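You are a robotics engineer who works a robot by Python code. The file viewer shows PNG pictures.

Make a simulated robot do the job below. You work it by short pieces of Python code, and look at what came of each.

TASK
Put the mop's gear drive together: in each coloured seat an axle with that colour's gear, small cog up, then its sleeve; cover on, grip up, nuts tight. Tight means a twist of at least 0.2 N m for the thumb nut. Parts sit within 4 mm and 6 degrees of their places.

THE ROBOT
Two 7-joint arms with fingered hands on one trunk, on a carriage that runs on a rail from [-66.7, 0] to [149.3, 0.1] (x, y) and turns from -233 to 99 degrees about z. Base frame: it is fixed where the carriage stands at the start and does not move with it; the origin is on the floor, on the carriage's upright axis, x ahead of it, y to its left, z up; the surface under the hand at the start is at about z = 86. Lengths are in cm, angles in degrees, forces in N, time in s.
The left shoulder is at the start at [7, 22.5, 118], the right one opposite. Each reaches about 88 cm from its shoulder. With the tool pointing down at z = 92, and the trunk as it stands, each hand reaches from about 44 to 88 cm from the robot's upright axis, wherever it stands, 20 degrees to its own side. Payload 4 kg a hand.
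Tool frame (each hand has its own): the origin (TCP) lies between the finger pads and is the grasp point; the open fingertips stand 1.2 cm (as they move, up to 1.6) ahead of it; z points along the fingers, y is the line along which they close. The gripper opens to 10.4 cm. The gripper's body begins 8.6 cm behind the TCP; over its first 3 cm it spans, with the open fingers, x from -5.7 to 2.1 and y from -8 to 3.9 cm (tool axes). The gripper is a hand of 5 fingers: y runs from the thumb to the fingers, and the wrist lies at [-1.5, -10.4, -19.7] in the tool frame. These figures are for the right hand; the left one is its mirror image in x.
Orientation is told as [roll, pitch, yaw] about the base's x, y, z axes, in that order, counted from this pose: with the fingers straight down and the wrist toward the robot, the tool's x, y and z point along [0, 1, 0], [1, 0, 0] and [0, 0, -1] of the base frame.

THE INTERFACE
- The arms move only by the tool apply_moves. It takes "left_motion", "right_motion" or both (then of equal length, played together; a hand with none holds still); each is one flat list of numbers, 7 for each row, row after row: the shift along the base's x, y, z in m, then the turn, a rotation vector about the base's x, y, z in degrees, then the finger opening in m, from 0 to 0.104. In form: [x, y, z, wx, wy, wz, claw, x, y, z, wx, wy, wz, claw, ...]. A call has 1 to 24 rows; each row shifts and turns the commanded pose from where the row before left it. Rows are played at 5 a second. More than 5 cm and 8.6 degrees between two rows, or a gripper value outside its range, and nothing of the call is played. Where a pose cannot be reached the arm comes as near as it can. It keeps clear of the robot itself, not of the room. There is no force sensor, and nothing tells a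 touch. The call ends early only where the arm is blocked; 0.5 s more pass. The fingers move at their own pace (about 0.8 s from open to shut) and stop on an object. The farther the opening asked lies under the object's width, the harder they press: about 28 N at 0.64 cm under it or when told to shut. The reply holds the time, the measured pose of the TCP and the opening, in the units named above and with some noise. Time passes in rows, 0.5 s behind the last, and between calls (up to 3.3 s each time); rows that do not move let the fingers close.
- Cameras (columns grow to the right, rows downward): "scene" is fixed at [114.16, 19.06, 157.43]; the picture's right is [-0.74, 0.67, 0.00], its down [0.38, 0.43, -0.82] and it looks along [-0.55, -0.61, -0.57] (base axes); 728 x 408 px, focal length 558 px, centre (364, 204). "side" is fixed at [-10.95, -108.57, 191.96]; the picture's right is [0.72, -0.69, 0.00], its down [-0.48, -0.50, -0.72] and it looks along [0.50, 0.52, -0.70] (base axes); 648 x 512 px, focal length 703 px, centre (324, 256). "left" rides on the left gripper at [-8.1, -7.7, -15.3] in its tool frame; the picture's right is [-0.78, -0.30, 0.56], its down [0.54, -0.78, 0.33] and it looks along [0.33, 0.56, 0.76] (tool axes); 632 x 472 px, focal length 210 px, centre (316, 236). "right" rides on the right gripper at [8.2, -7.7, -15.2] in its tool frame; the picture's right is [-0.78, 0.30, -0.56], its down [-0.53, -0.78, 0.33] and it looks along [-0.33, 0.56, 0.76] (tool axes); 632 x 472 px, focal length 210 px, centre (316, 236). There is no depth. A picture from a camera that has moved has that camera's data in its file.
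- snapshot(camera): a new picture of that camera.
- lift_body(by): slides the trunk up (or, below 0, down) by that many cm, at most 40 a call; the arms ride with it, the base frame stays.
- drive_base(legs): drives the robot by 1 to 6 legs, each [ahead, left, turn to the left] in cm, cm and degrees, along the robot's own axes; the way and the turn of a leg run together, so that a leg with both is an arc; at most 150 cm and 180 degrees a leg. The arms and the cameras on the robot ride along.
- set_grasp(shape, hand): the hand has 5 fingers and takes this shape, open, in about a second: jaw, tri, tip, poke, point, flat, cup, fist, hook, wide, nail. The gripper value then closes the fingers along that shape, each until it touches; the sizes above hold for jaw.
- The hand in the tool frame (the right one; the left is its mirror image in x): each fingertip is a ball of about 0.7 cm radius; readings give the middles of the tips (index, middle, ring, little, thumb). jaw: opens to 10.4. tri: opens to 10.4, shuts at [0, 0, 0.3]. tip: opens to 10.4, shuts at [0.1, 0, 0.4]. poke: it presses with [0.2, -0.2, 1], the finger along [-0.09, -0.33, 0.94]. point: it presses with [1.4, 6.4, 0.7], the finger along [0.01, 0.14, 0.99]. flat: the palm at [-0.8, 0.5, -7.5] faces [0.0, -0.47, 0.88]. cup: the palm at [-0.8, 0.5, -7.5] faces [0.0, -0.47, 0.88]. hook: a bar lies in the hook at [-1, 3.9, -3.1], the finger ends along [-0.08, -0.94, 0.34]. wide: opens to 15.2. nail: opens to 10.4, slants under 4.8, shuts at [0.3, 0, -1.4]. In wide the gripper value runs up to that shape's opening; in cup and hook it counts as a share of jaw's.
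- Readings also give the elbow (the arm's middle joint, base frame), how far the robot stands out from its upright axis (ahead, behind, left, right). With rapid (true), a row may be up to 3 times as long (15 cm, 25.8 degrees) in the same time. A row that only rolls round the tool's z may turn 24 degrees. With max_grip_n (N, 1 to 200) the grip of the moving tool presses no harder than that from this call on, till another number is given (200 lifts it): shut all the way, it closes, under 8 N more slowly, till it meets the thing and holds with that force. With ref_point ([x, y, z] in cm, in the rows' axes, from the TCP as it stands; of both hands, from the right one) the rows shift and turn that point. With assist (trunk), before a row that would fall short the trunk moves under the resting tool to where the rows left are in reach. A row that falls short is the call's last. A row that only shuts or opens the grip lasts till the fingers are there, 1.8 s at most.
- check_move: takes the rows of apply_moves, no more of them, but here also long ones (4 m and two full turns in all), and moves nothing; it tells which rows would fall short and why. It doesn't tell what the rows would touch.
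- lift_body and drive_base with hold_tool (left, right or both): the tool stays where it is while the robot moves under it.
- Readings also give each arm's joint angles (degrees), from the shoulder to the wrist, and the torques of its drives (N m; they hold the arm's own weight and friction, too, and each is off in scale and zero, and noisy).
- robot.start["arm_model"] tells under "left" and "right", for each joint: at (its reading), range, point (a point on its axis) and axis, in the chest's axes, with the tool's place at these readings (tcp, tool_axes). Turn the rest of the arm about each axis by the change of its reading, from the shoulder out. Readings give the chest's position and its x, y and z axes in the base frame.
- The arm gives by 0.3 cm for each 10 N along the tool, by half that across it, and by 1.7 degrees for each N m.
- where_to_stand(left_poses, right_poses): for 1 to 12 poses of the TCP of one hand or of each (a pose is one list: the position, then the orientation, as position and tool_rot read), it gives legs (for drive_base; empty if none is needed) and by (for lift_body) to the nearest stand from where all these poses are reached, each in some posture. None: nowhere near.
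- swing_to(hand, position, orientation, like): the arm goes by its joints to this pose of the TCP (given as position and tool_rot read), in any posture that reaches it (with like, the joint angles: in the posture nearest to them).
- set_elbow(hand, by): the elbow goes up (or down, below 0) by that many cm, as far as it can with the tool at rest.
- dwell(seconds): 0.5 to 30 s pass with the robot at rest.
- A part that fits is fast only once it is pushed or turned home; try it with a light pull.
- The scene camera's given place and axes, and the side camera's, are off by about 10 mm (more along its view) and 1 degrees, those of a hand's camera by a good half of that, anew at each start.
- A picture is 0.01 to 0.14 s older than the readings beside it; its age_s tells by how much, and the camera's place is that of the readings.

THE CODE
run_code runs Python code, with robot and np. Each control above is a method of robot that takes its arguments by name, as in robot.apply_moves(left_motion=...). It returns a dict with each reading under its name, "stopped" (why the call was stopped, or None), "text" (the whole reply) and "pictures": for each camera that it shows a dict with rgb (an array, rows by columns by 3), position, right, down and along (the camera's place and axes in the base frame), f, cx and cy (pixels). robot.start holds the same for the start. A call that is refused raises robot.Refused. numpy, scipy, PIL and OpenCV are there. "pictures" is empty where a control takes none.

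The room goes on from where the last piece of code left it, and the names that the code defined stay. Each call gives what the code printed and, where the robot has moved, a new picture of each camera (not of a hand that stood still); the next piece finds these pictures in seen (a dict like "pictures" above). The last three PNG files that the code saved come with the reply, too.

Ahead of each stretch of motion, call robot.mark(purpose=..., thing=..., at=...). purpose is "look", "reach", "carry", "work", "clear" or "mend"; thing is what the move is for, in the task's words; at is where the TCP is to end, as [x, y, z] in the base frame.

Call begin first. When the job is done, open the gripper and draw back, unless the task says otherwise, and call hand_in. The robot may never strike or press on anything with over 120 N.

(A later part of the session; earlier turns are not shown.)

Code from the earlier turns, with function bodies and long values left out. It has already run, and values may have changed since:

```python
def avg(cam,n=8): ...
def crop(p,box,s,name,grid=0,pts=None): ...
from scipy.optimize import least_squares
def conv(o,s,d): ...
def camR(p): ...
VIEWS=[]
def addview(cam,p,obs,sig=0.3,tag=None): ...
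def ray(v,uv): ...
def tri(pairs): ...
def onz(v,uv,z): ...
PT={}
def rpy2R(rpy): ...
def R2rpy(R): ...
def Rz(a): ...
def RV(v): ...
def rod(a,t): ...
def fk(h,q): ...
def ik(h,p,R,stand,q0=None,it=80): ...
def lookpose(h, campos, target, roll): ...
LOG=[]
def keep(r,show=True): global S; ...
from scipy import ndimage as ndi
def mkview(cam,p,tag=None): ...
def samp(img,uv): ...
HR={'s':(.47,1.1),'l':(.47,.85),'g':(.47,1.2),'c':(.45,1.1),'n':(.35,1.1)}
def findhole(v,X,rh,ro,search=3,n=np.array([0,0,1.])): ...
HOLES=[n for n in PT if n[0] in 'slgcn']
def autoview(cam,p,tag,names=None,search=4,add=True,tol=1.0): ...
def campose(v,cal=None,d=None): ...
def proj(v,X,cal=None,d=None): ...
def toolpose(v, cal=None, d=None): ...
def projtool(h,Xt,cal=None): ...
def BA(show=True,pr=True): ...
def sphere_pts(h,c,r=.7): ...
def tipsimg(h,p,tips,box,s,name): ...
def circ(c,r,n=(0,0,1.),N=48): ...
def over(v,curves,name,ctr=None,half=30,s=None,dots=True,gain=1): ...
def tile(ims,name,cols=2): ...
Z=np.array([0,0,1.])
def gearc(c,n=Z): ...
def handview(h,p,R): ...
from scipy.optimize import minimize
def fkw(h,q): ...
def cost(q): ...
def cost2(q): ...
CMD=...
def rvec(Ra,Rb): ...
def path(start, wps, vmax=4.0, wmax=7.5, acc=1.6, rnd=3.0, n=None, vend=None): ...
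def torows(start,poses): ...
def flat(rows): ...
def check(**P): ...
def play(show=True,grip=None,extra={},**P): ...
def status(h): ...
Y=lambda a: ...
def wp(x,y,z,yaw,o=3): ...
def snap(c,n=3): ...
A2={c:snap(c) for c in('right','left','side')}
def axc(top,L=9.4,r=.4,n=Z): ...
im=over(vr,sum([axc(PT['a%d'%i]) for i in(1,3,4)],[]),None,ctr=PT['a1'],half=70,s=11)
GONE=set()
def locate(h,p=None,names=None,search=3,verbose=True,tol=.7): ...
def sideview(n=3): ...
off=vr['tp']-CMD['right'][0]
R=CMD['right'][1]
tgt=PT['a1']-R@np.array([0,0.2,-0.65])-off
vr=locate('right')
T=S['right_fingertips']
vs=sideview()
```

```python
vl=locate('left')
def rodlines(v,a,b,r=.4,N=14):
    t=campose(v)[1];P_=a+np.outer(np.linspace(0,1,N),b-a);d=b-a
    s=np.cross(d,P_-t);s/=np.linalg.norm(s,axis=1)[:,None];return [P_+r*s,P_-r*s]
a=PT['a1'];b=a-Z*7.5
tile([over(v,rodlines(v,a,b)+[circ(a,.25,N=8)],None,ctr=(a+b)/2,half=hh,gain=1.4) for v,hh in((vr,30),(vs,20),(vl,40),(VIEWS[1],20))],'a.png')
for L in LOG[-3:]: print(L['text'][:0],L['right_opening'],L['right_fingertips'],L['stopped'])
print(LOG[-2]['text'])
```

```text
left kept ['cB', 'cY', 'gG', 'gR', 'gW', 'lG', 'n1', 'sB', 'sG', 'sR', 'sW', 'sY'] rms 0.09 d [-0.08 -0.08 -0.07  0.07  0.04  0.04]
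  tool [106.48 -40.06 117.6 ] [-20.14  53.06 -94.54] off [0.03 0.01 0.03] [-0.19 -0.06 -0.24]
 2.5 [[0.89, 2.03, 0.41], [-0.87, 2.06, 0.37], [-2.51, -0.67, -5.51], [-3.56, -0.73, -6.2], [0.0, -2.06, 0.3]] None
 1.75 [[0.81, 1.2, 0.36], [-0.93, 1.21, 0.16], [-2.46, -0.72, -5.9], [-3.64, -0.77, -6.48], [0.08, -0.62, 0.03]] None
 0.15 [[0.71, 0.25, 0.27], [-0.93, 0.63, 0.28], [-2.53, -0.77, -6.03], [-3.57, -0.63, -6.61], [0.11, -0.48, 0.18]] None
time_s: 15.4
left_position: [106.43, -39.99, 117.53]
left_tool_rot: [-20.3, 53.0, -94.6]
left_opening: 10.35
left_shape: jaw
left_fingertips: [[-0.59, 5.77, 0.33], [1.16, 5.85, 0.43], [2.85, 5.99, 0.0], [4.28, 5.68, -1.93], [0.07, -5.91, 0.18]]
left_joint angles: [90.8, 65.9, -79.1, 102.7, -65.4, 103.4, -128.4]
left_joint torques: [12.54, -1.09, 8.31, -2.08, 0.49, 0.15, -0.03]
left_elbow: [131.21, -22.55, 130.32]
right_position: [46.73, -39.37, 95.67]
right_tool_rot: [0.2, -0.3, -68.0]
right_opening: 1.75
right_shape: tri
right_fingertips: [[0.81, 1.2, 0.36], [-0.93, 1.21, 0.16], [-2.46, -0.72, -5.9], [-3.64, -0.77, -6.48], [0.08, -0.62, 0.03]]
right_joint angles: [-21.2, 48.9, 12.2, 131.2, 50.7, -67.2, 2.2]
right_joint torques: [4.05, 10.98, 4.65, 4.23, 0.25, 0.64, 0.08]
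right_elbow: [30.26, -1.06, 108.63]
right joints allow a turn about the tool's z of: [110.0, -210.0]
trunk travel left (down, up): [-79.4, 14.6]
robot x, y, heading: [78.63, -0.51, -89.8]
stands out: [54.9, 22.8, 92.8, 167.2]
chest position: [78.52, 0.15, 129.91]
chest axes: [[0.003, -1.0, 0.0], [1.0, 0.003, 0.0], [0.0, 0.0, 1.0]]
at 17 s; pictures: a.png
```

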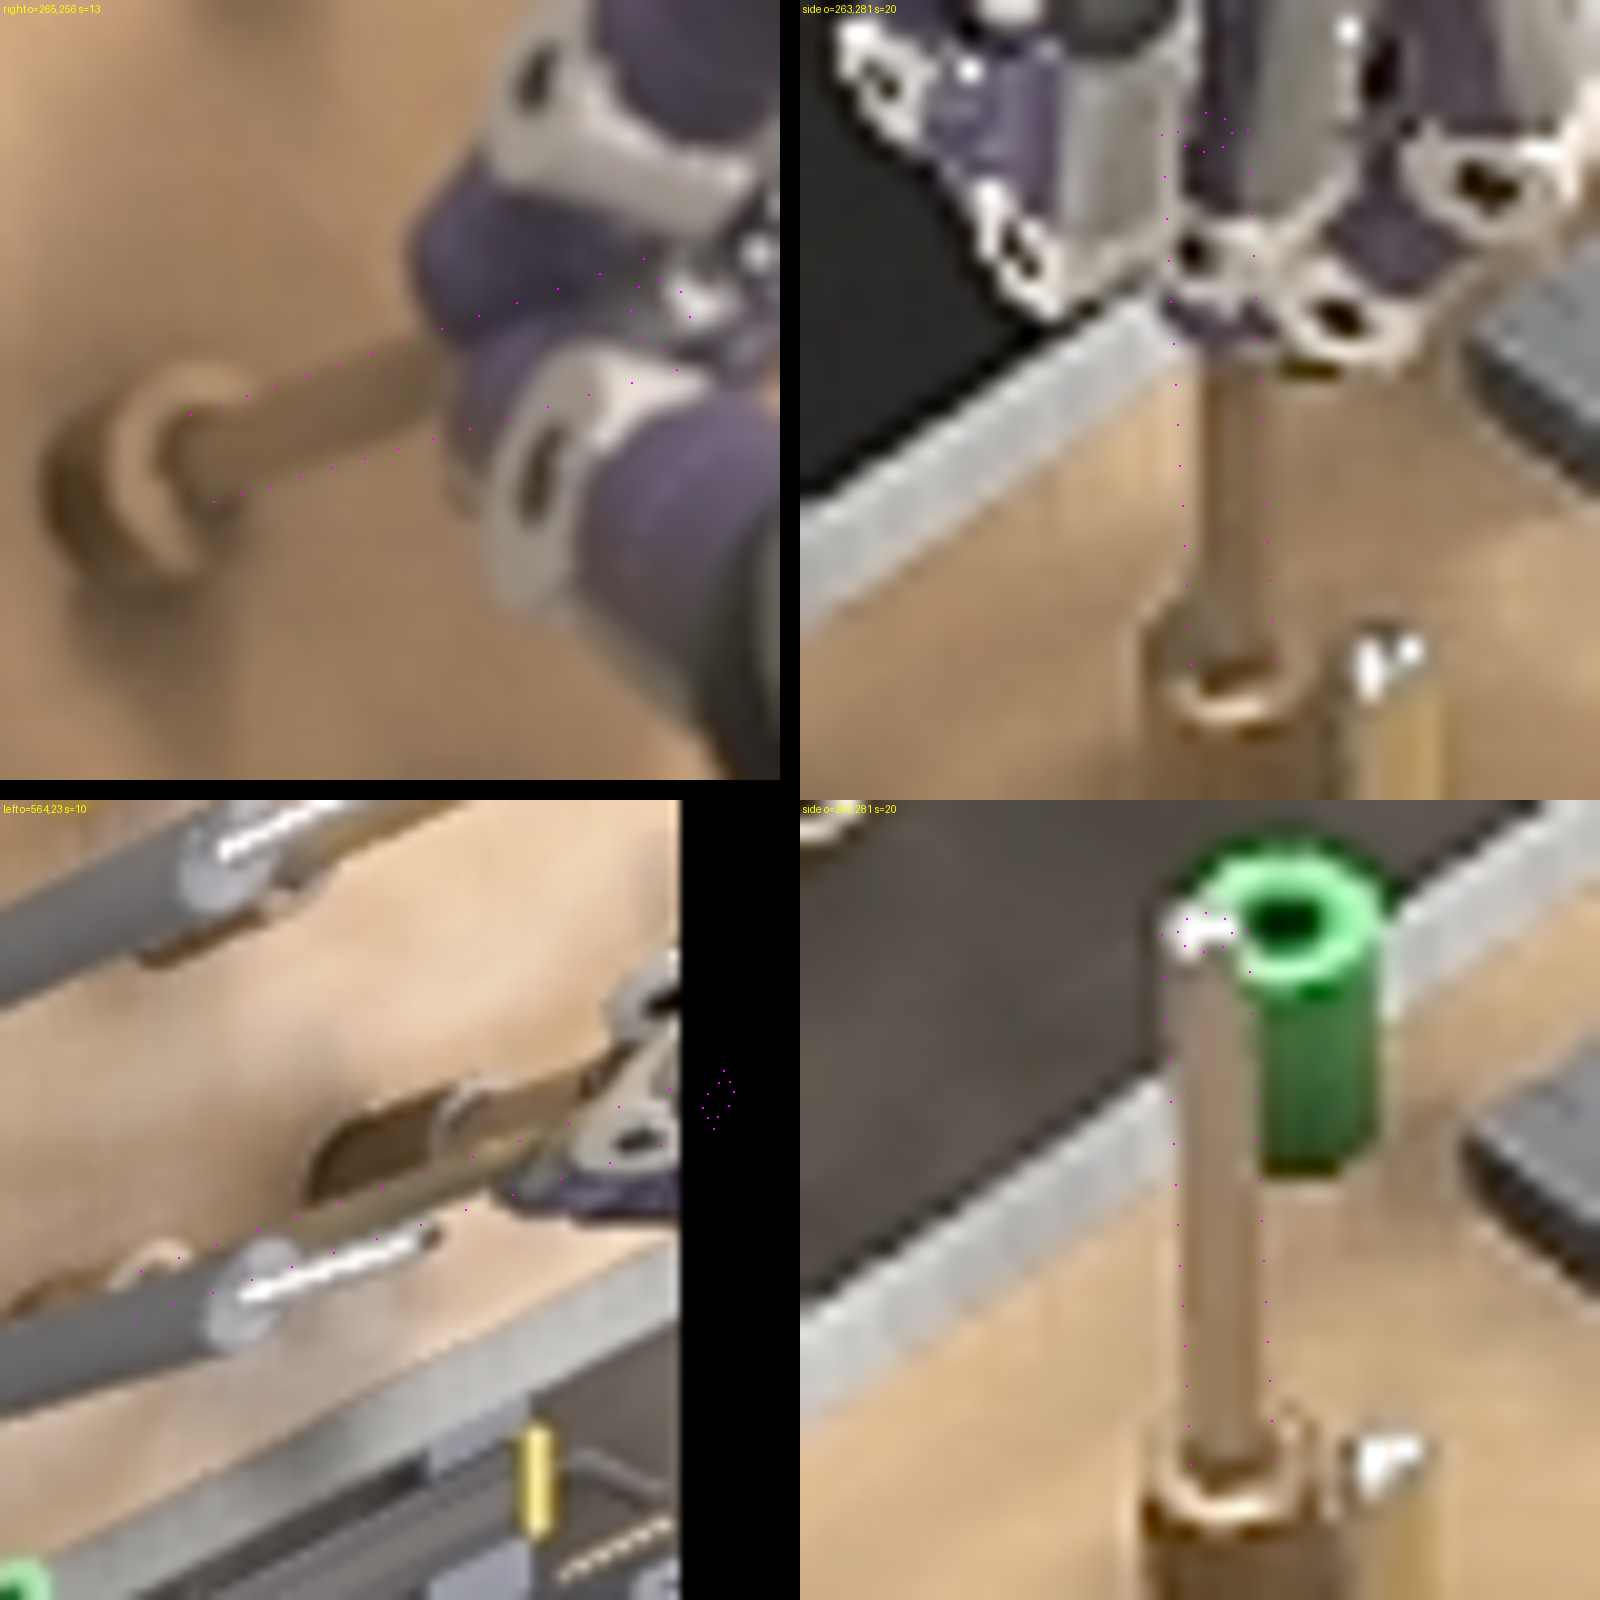

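```python
robot.mark(purpose='carry',thing='axle for the red seat',at=[73.5,-44.4,97])
p,R,o=CMD['right']
play(right=path(CMD['right'],[(p+[0,0,1.4],None,0)],vmax=.7,acc=.5))
vr0=vr;vr=locate('right');vs=sideview()
a=PT['a1']+Z*1.4;b=a-Z*8.9
tile([over(v,rodlines(v,a,b)+[circ(a,.25,N=8)],None,ctr=(a+b)/2,half=hh,gain=1.4) for v,hh in((vr,33),(vs,22))],'a.png')
```

```text
t 18.1 right pos [ 46.71 -39.33  97.07] err [ 0.09 -0.08 -0.06] rot [0.2, -0.3, -68.0] rerr [-0.2 -0.3  0. ] open 0.02 
  tips [[0.83, 0.15, 0.34], [-0.85, 0.47, 0.32], [-2.46, -0.41, -6.54], [-3.69, -0.62, -7.01], [0.14, -0.34, 0.17]] 
  q [-20.6, 50.0, 13.6, 132.4, 52.3, -68.8, 3.2] tau [5.08, 12.16, 4.69, 3.37, 0.3, 0.62, 0.12]
right kept ['cA', 'cB', 'cBl', 'cC', 'cD', 'cG', 'cR', 'cW', 'gW', 'gY', 'lG', 'lR', 'lW', 'n2', 'sB', 'sG', 'sR', 'sW', 'sY'] rms 0.16 d [-0.03 -0.06 -0.15 -0.04  0.09 -0.01]
  tool [ 46.65 -39.26  97.05] [ -0.13  -0.24 -67.99] off [ 0.03 -0.01 -0.08] [-0.27  0.03  0.01]
at 18 s; pictures: scene, right, side, a.png
```

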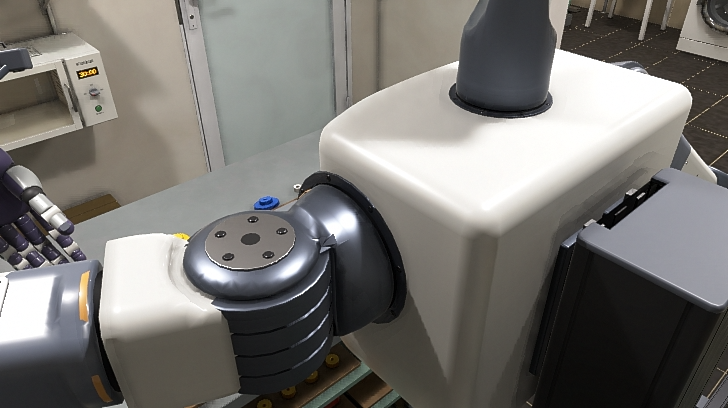

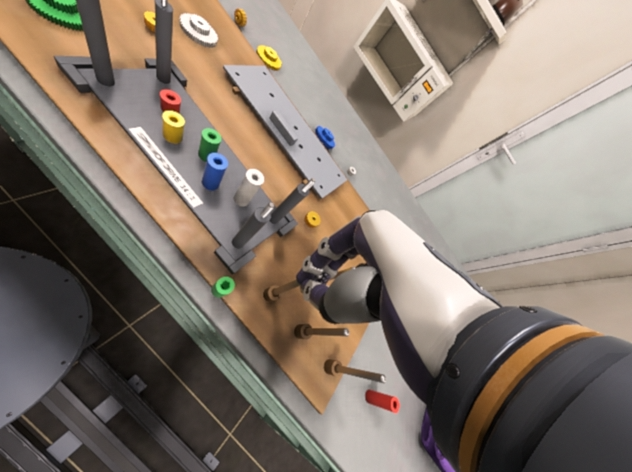

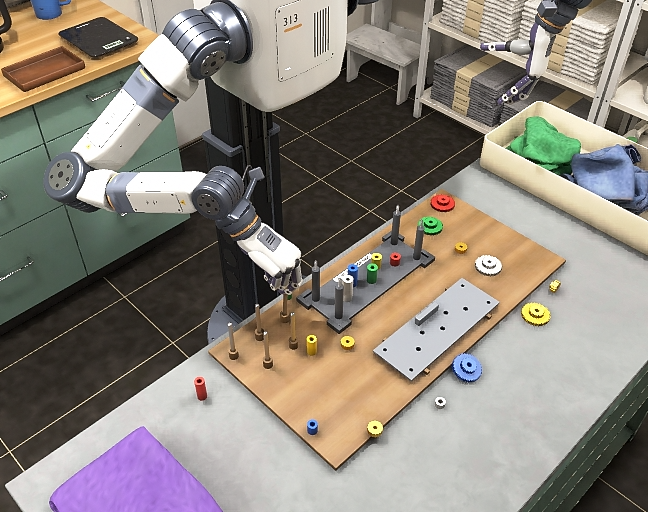

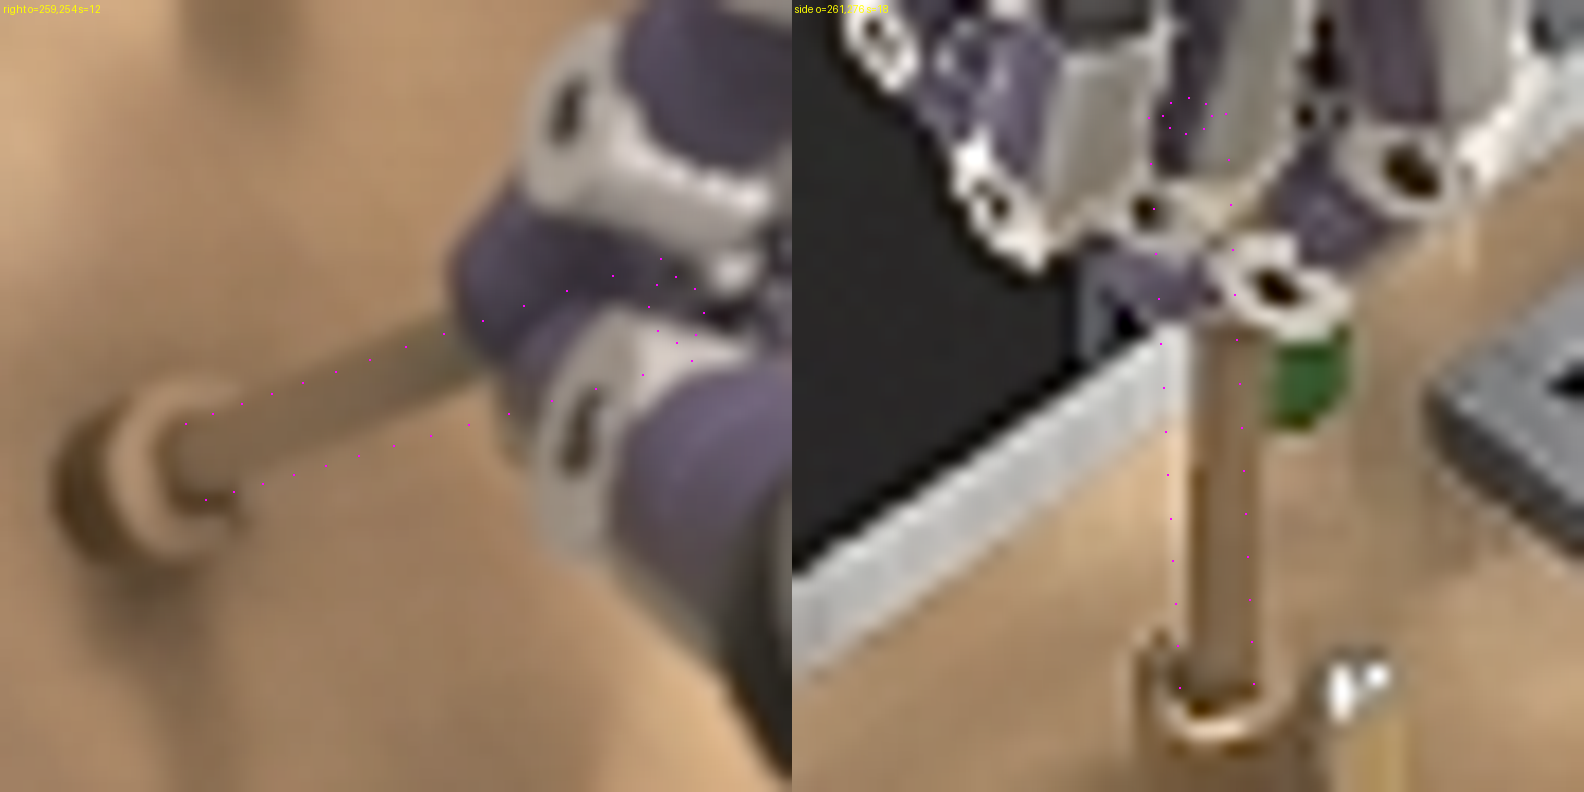

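```python
robot.mark(purpose='mend',thing='axle for the red seat',at=[46.6,-39.3,98.3])
p,R,o=CMD['right']
play(right=path(CMD['right'],[(p-[0,0,1.4],None,0)],vmax=.7,acc=.5),show=False)
p,R,o=CMD['right']
play(right=[(p,R,1.2),(p,R,2.2),(p,R,3.0)])
vr=locate('right');vs=sideview()
a=PT['a1'];b=a-Z*7.5
tile([over(v,rodlines(v,a,b)+[circ(a,.25,N=8)],None,ctr=(a+b)/2,half=hh,gain=1.4) for v,hh in((vr,33),(vs,22))],'a.png')
```

```text
t 20.9 right pos [ 46.71 -39.34  95.77] err [ 0.09 -0.09  0.04] rot [0.2, -0.3, -68.0] rerr [-0.2 -0.3  0. ] open 3.0 
  tips [[0.9, 2.18, 0.42], [-0.9, 2.17, 0.38], [-2.48, -0.66, -5.46], [-3.59, -0.89, -6.17], [0.01, -2.2, 0.36]] 
  q [-21.2, 49.0, 12.2, 131.2, 50.8, -67.1, 2.2] tau [4.11, 11.03, 4.61, 4.09, 0.24, 0.62, 0.06]
right kept ['cA', 'cB', 'cBl', 'cC', 'cD', 'cG', 'cR', 'cW', 'gW', 'gY', 'lG', 'lR', 'lW', 'n2', 'sB', 'sG', 'sR', 'sW', 'sY'] rms 0.20 d [-0.09  0.1  -0.08  0.05 -0.   -0.09]
  tool [ 46.69 -39.23  95.7 ] [ -0.1   -0.29 -68.02] off [ 0.07  0.02 -0.04] [-0.3  -0.01 -0.02]
at 21 s; pictures: scene, right, side, a.png
```

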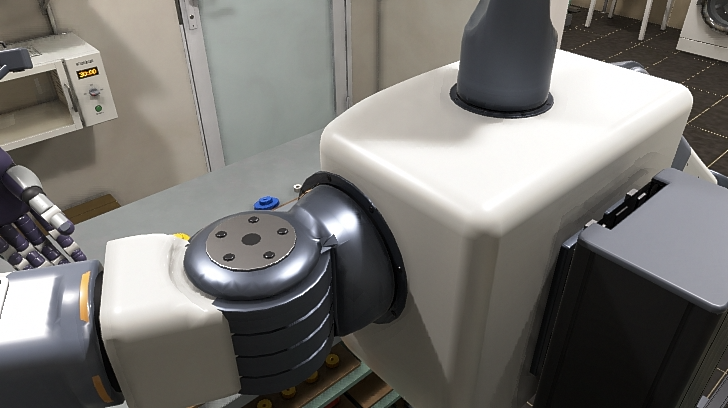

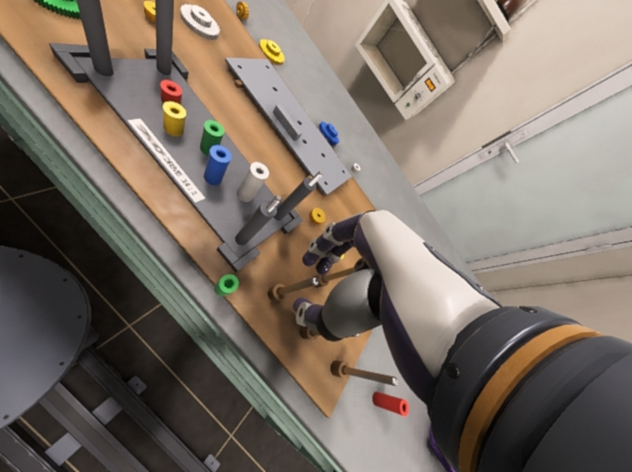

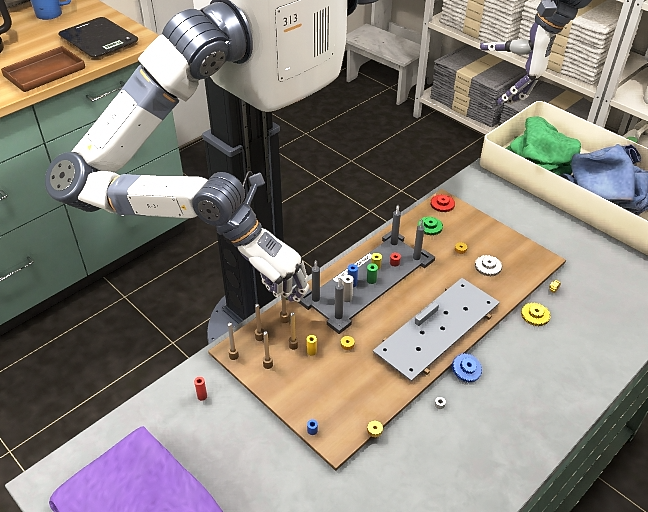

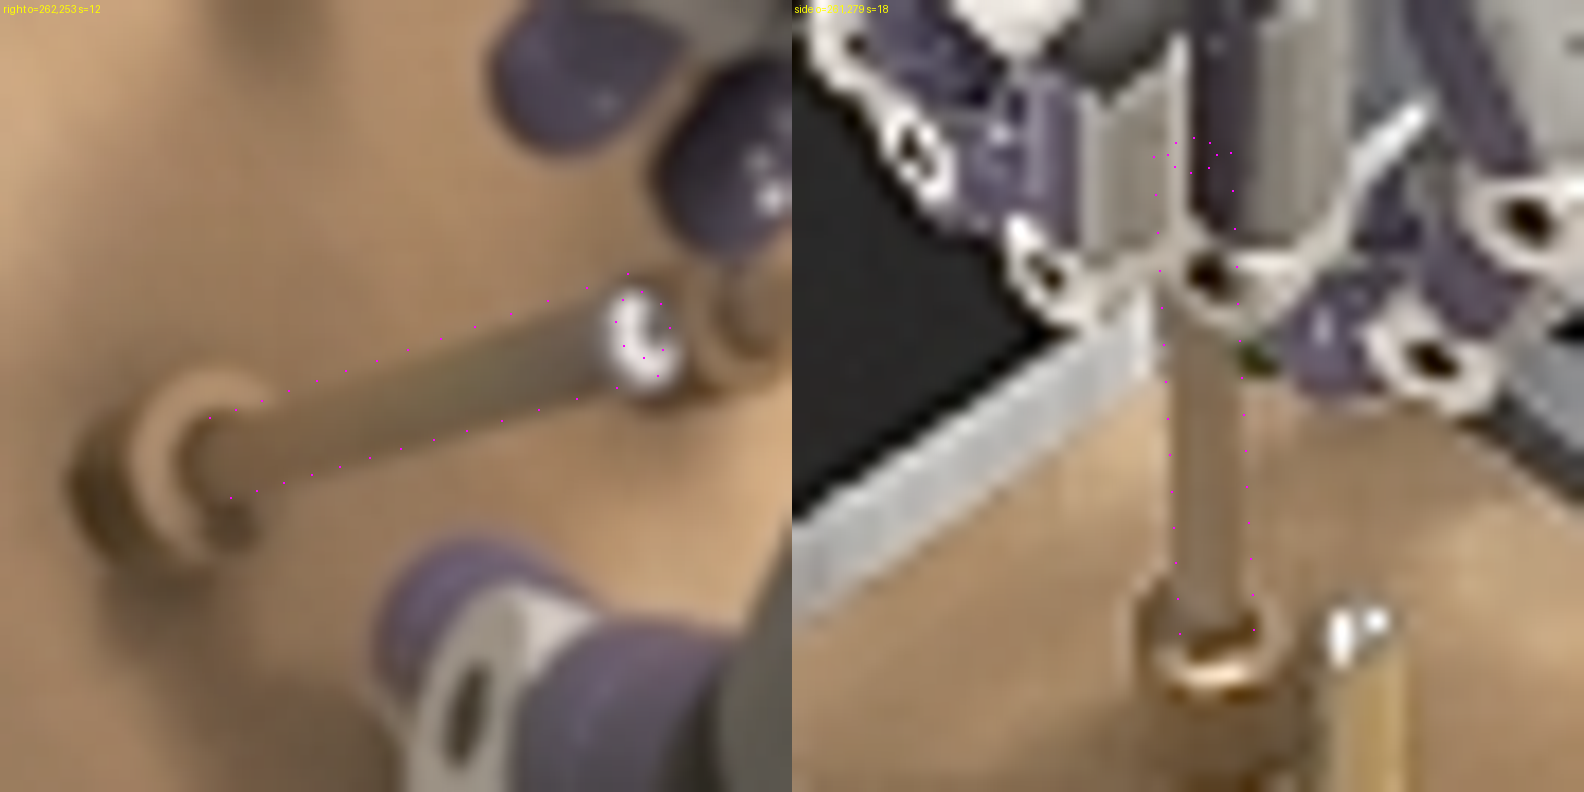

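```python
_path=path
def path(start,wps,**kw):
    # openings change in one step at the start of their segment
    P_=_path(start,wps,**kw);os_=[start[2]]
    for w in wps: os_.append(os_[-1] if w[2] is None else w[2])
    out=[];i=0
    ch=[os_[0]]+[b for a,b in zip(os_[:-1],os_[1:]) if b!=a]
    for p,R,o in P_:
        while i<len(ch)-1 and abs(o-ch[i])>1e-6 and (o-ch[i])*(ch[i+1]-ch[i])>0: i+=1
        out.append((p,R,ch[i]))
    out[-1]=(out[-1][0],out[-1][1],os_[-1])
    return out
p,R,o=CMD['right']
play(right=path(CMD['right'],[(p+[0,0,2.6],None,None)],vmax=1.5,acc=1.2),show=False)
keep(robot.set_grasp(shape='tip',hand='right'),False);CMD['right'][2]=10.4;status('right')
robot.mark(purpose='reach',thing='axle for the red seat',at=[46.7,-39.4,95.8])
tgt=PT['a1']-R@np.array([0.1,0.0,-0.6])-np.array([.07,.02,-.05])
play(right=path(CMD['right'],[(tgt,None,2.6)],vmax=.9,acc=.4))
vr=locate('right');T=S['right_fingertips']
a=PT['a1'];b=a-Z*7.5
over(vr,rodlines(vr,a,b)+[circ(a,.25,N=8)]+[circ(vr['tp']+vr['tR']@np.array(t),.7,n=vr['tp']+vr['tR']@np.array(t)-campose(vr)[1],N=20) for t in(T[0],T[4])],'a.png',ctr=a,half=55,gain=1.4,s=10)
```

```text
t 22.8 right pos [ 46.67 -39.34  98.19] err [ 0.05 -0.09 -0.14] rot [0.2, -0.3, -68.0] rerr [-0.2 -0.3  0. ] open 10.18 
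  tips [[0.08, 5.83, 0.27], [-0.94, -0.3, -4.37], [-2.48, -0.66, -5.46], [-3.59, -0.89, -6.17], [-0.04, -5.88, 0.24]] 
  q [-20.0, 51.0, 14.5, 133.3, 53.5, -70.2, 4.3] tau [4.38, 11.35, 4.47, 3.6, 0.24, 0.62, 0.09]
t 24.4 right pos [ 46.76 -39.61  95.67] err [ 0.14 -0.13 -0.07] rot [0.2, -0.2, -68.0] rerr [-0.11 -0.26  0.  ] open 2.91 
  tips [[0.1, 1.86, 0.26], [-0.93, -0.32, -4.84], [-2.47, -0.66, -5.58], [-3.52, -0.84, -6.19], [0.0, -2.06, 0.2]] 
  q [-20.7, 49.3, 11.7, 130.8, 50.9, -67.0, 2.4] tau [3.89, 10.93, 4.77, 4.25, 0.14, 0.66, 0.08]
right kept ['cA', 'cB', 'cBl', 'cC', 'cD', 'cG', 'cR', 'cW', 'gW', 'gY', 'lG', 'lR', 'lW', 'n2', 'sB', 'sG', 'sR', 'sW', 'sY'] rms 0.20 d [ 0.    0.03 -0.13  0.01  0.14 -0.01]
  tool [ 46.66 -39.5   95.66] [ -0.06  -0.22 -68.  ] off [ 0.04 -0.03 -0.08] [-0.22 -0.03 -0.  ]
at 24 s; pictures: scene, side, a.png
```

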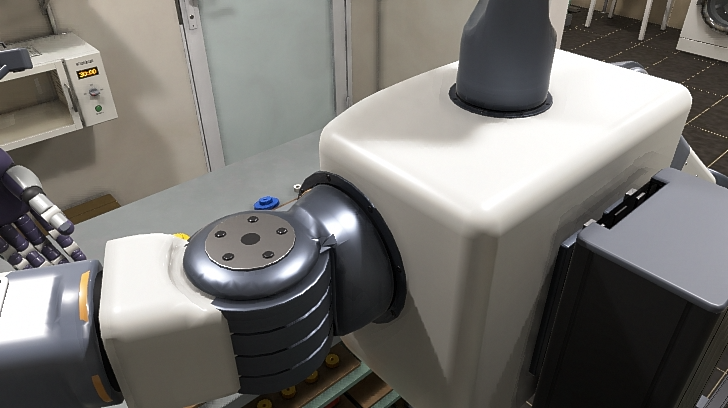

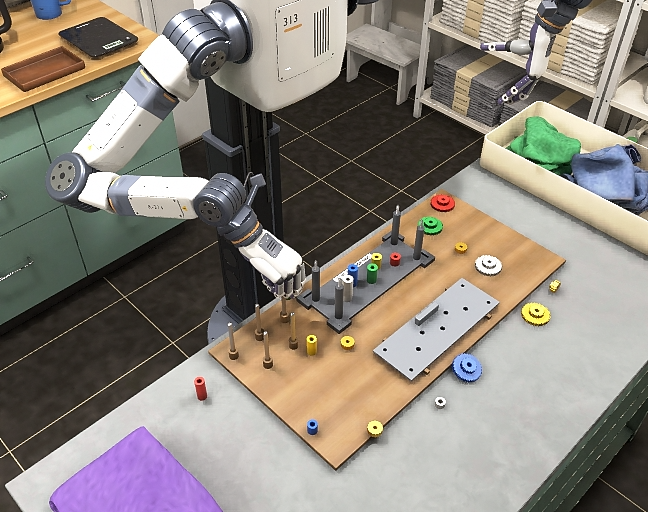

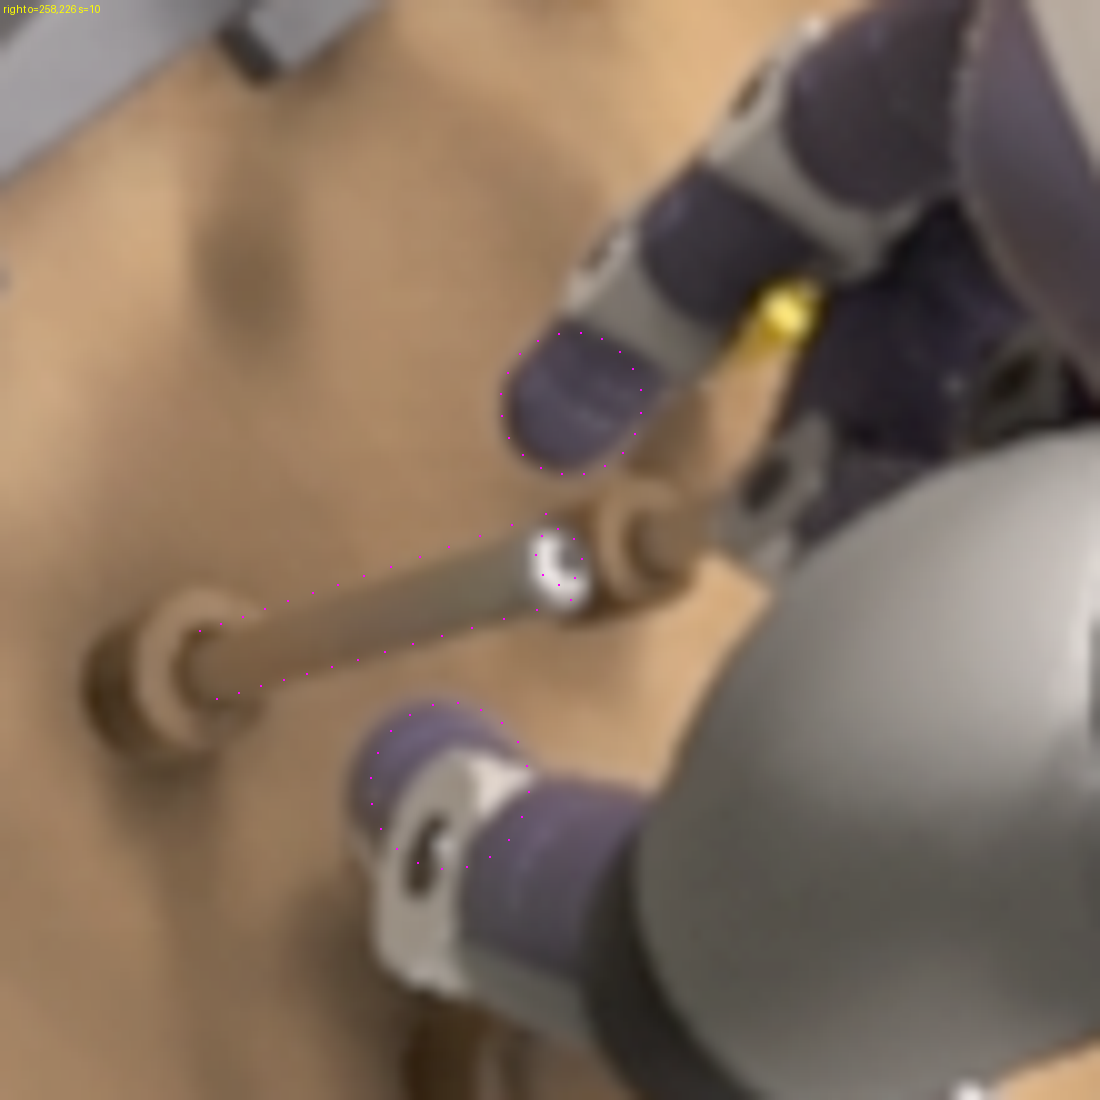

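```python
p,R,o=CMD['right']
play(right=[(p,R,0.0)],grip=7)
def tipc(v,ii=(0,4)):
    T=S[v['cam']+'_fingertips'];return [circ(v['tp']+v['tR']@np.array(T[i]),.7,n=v['tp']+v['tR']@np.array(T[i])-campose(v)[1],N=20) for i in ii]
vr=locate('right');vs=sideview()
tile([over(vr,rodlines(vr,a,b)+[circ(a,.25,N=8)]+tipc(vr),None,ctr=a-Z*2,half=40,gain=1.4),over(vs,rodlines(vs,a,b),None,ctr=a-Z*3,half=22,gain=1.4)],'a.png')
```

```text
t 25.9 right pos [ 46.76 -39.6   95.67] err [ 0.14 -0.12 -0.07] rot [0.2, -0.3, -68.0] rerr [-0.2 -0.3  0. ] open 0.26 
  tips [[0.1, 0.72, 0.41], [-1.0, -0.34, -5.19], [-2.46, -0.73, -5.99], [-3.62, -0.82, -6.63], [-0.02, -0.99, 0.29]] 
  q [-20.7, 49.3, 11.7, 130.8, 50.9, -67.0, 2.3] tau [4.28, 10.69, 4.74, 4.12, 0.18, 0.62, 0.1]
right kept ['cA', 'cB', 'cBl', 'cC', 'cD', 'cG', 'cR', 'cW', 'gW', 'gY', 'lG', 'lR', 'lW', 'n2', 'sB', 'sG', 'sR', 'sW', 'sY'] rms 0.23 d [-0.01  0.04 -0.14  0.03  0.13 -0.02]
  tool [ 46.66 -39.49  95.65] [ -0.06  -0.27 -67.98] off [ 0.04 -0.02 -0.09] [-0.27 -0.04  0.02]
at 26 s; pictures: scene, right, side, a.png
```

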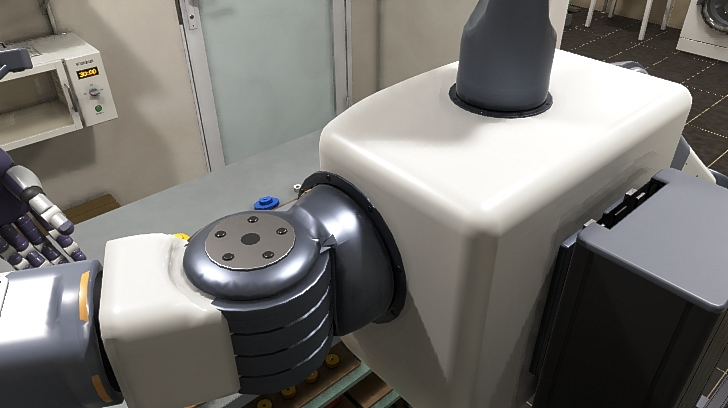

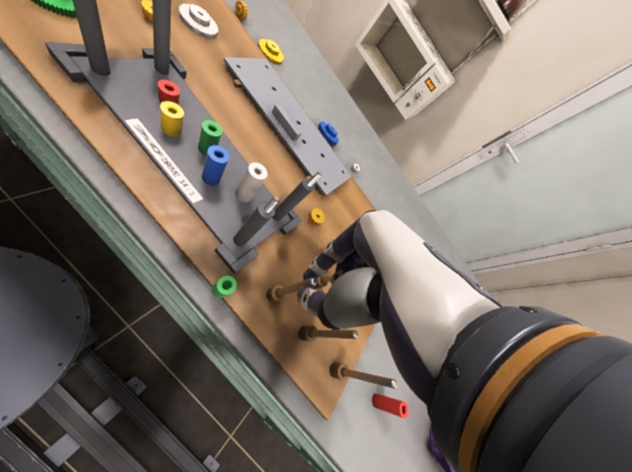

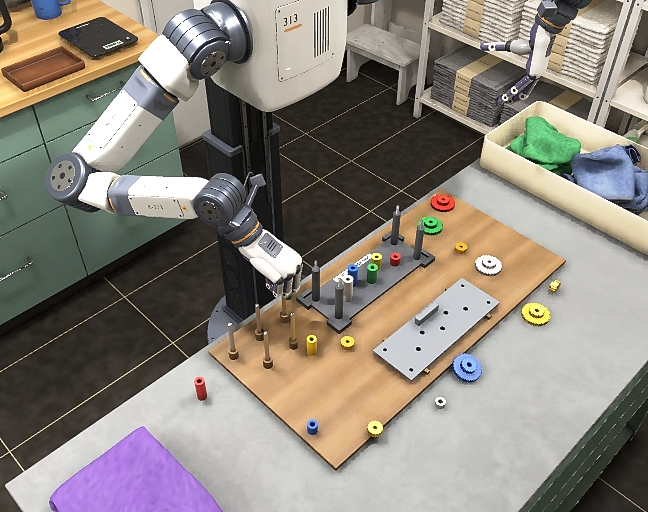

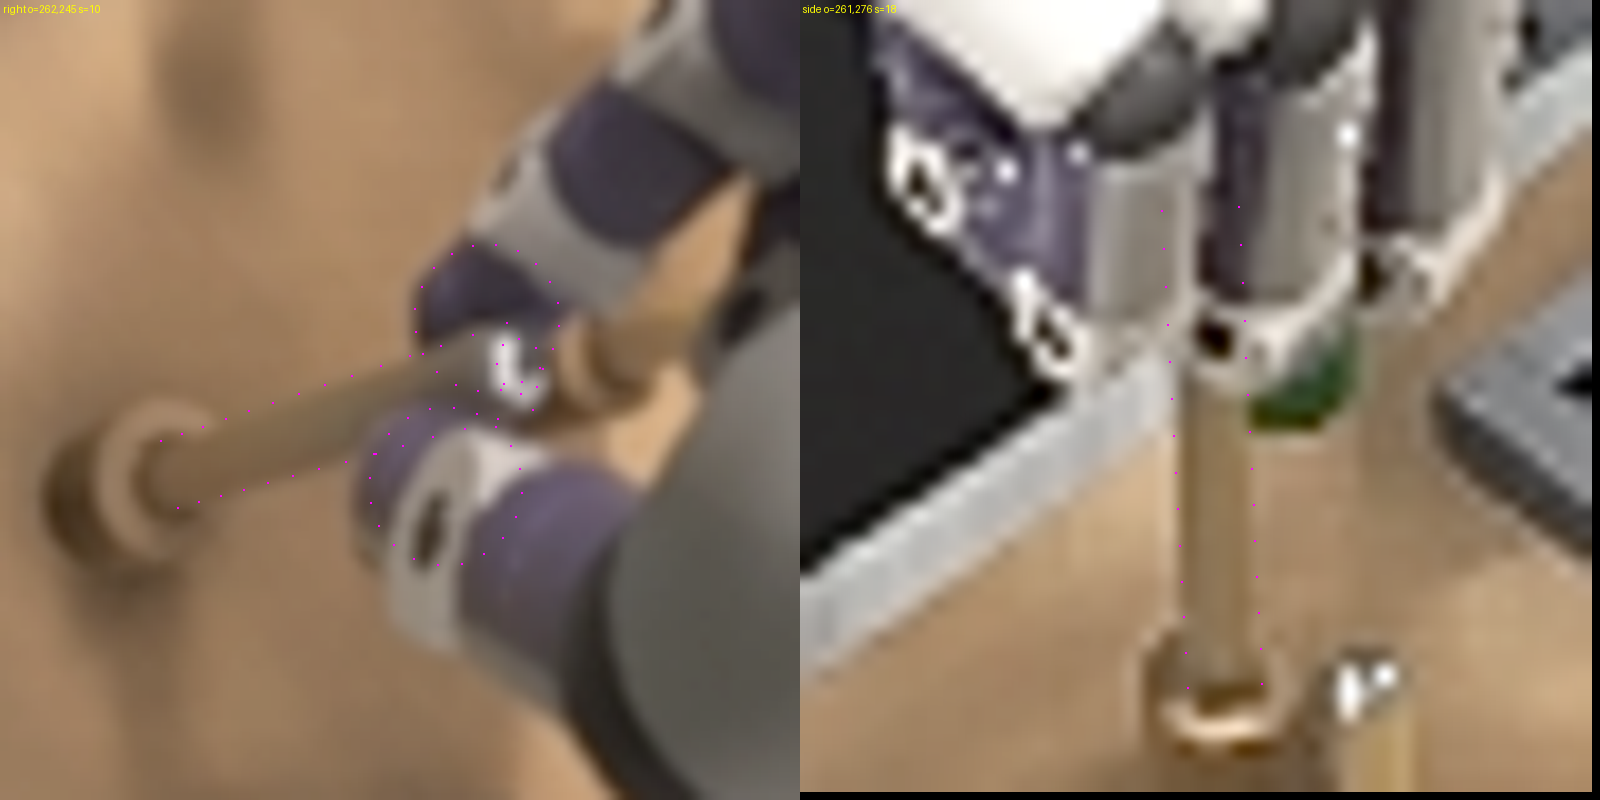

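```python
robot.mark(purpose='carry',thing='axle for the red seat',at=[73.5,-44.4,99.5])
p,R,o=CMD['right']
play(right=path(CMD['right'],[(p+[0,0,3.2],None,0)],vmax=1.0,acc=.5))
vr=locate('right');vs=sideview();a=PT['a1']+Z*3.2;b=a-Z*9.4
tile([over(vr,rodlines(vr,a,b)+[circ(a,.25,N=8),circ(b,.3,N=8)]+tipc(vr),None,ctr=a-Z*4,half=40,gain=1.4),over(vs,rodlines(vs,a,b)+[circ(b,.3,N=8)],None,ctr=a-Z*6,half=22,gain=1.4)],'a.png')
```

```text
t 27.3 right pos [ 46.71 -39.54  98.94] err [ 0.09 -0.06  0.  ] rot [0.2, -0.3, -68.0] rerr [-0.2 -0.3  0. ] open 0.22 
  tips [[0.1, 0.72, 0.41], [-0.86, -0.33, -5.75], [-2.5, -0.42, -6.55], [-3.74, -0.59, -7.04], [-0.02, -0.99, 0.29]] 
  q [-18.7, 51.3, 14.8, 133.4, 54.4, -71.4, 4.5] tau [5.27, 12.24, 4.62, 3.69, 0.26, 0.58, 0.13]
right kept ['cA', 'cB', 'cBl', 'cC', 'cD', 'cG', 'cR', 'cW', 'gG', 'gW', 'gY', 'lG', 'lR', 'lW', 'n2', 'sB', 'sG', 'sR', 'sW', 'sY'] rms 0.13 d [-0.18 -0.11  0.05  0.01  0.07  0.  ]
  tool [ 46.66 -39.52  98.89] [ -0.11  -0.28 -68.  ] off [ 0.04 -0.05 -0.04] [-0.3  -0.01  0.  ]
at 27 s; pictures: scene, right, side, a.png
```

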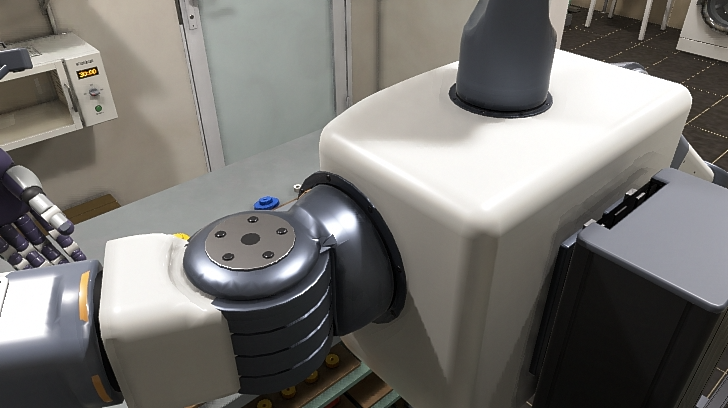

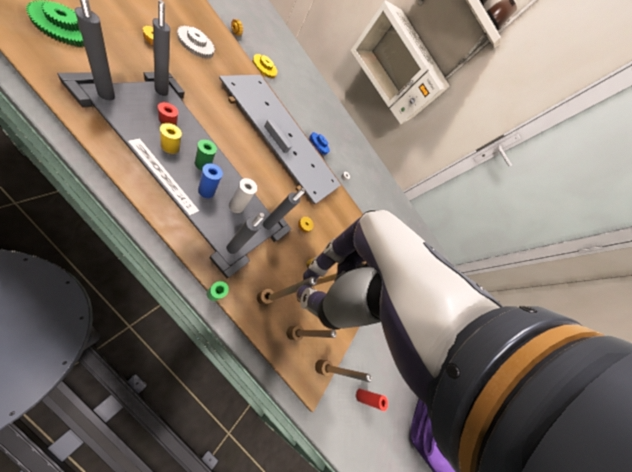

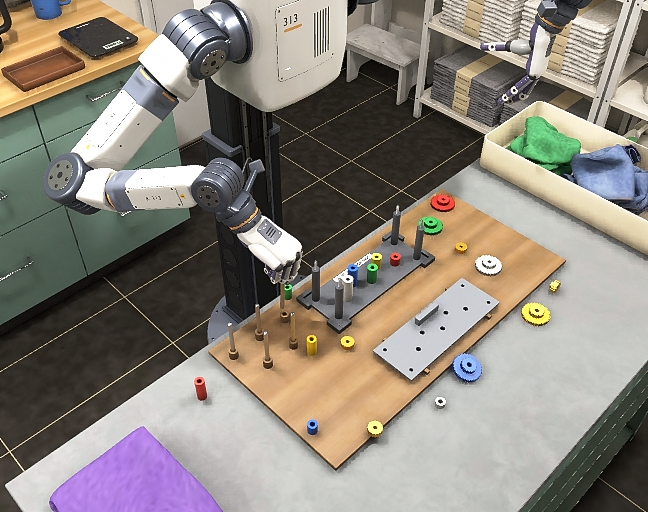

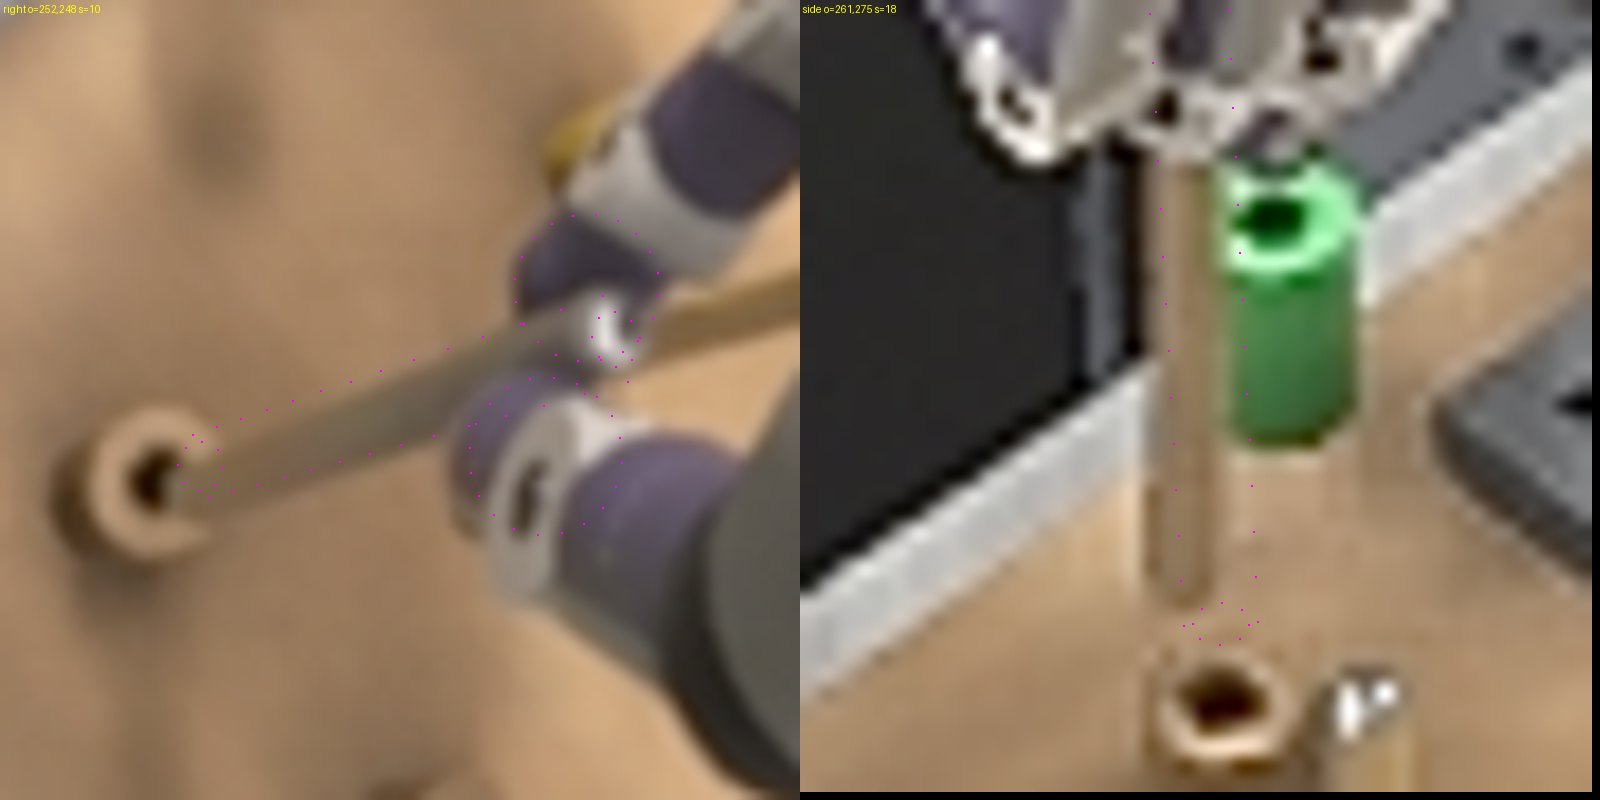

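```python
def prep(v):
    if 'im' not in v:
        x=v['rgb'].astype(np.float32)
        v['im']=[ndi.spline_filter(x[...,k],order=3) for k in range(3)]
    return v['im']
def sampc(v,uv):
    im=prep(v);u=uv.reshape(-1,2)
    return np.stack([ndi.map_coordinates(c,[u[:,1]-.5,u[:,0]-.5],order=3,prefilter=False,mode='nearest') for c in im],-1).reshape(uv.shape[:-1]+(3,))
def edgescore(v,X,Nrm,h=.6,cap=60):
    u=proj(v,X);n=proj(v,X+Nrm*.02)-u;n/=np.linalg.norm(n,axis=1)[:,None]+1e-9
    d=np.linalg.norm(sampc(v,u+n*h)-sampc(v,u-n*h),axis=1)
    return cap*np.tanh(d/cap)
RA=.385;LA=9.2
def rodpts(v,tip,top,t0,t1,cap=True,r=None,N=24):
    r=r or RA;t=campose(v)[1];d=(top-tip)/np.linalg.norm(top-tip)
    P_=tip+np.outer(np.linspace(t0,t1,N),d);s=np.cross(d,P_-t);s/=np.linalg.norm(s,axis=1)[:,None]
    X=[P_+r*s,P_-r*s];Nn=[s,-s]
    if cap:
        e1=s[0];w=tip-t;w/=np.linalg.norm(w);e2=np.cross(w,e1);e2*=-np.sign(e2@d)
        an=np.linspace(.3,np.pi-.3,9);n=np.outer(np.cos(an),e1)+np.outer(np.sin(an),e2)
        X.append(tip+d*r+n*r);Nn.append(n)
    return np.concatenate(X),np.concatenate(Nn)
def fitrod(specs,tip,top,topuv=None,L=None,show='a.png',extra=lambda v:[]):
    # specs: (view,t0,t1,cap,weight); top stays near its guess
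    def un(x):
        a=top+x[3:6];b=tip+x[:3]
        return b,a
    def c(x):
        b,a=un(x);s=0
        for v,t0,t1,cp,w in specs:
            X,Nn=rodpts(v,b,a,t0,t1,cp);e=edgescore(v,X,Nn);s-=w*(e[:48].mean()+(.5*e[48:].mean() if cp else 0))
        s+=np.sum(x[3:6]**2)/.15**2*.5
        if topuv is not None: s+=np.sum((proj(topuv[0],a)-topuv[1])**2)*2
        if L: s+=(np.linalg.norm(a-b)-L)**2/.05**2*.5
        return s
    best=None
    for dx in([0,0],[.2,0],[-.2,0],[0,.2],[0,-.2]):
        x0=np.r_[dx,0,0,0,0.];s=minimize(c,x0,method='Nelder-Mead',options=dict(initial_simplex=np.vstack([x0,x0+np.eye(6)*.1]),xatol=.004,fatol=.01,maxfev=500))
        if best is None or s.fun<best.fun: best=s
    b,a=un(best.x);d=(a-b)/np.linalg.norm(a-b)
    print('tip',b,'top',a,'L %.2f'%np.linalg.norm(a-b),'lean deg',np.degrees(d[:2]),'score %.1f'%best.fun)
    if show: tile([over(v,[rodpts(v,b,a,t0,t1,cp,N=10)[0],circ(a,.25,N=8)]+extra(v),None,ctr=b+d*2.5,half={'right':33,'left':26,'side':20,'scene':20}[v['cam']],gain=1.3) for v,t0,t1,cp,w in specs],show)
    return b,a
tip0=b+np.array([-.3,.3,.1]);top0=a.copy()
tip,top=fitrod([(vr,.5,5.5,True,1),(vs,.5,5.5,True,1)],tip0,top0,topuv=(vr,np.array([252+62.2,248+32.8])))
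print('in tool: tip',vr['tR'].T@(tip-vr['tp']),'top',vr['tR'].T@(top-vr['tp']))
```

```text
tip [ 46.67 -38.95  90.2 ] top [ 46.8  -39.55  99.48] L 9.30 lean deg [ 0.81 -3.68] score -120.3
in tool: tip [ 0.24 -0.57  8.69] top [ 0.12  0.08 -0.58]
at 27 s; pictures: a.png
```

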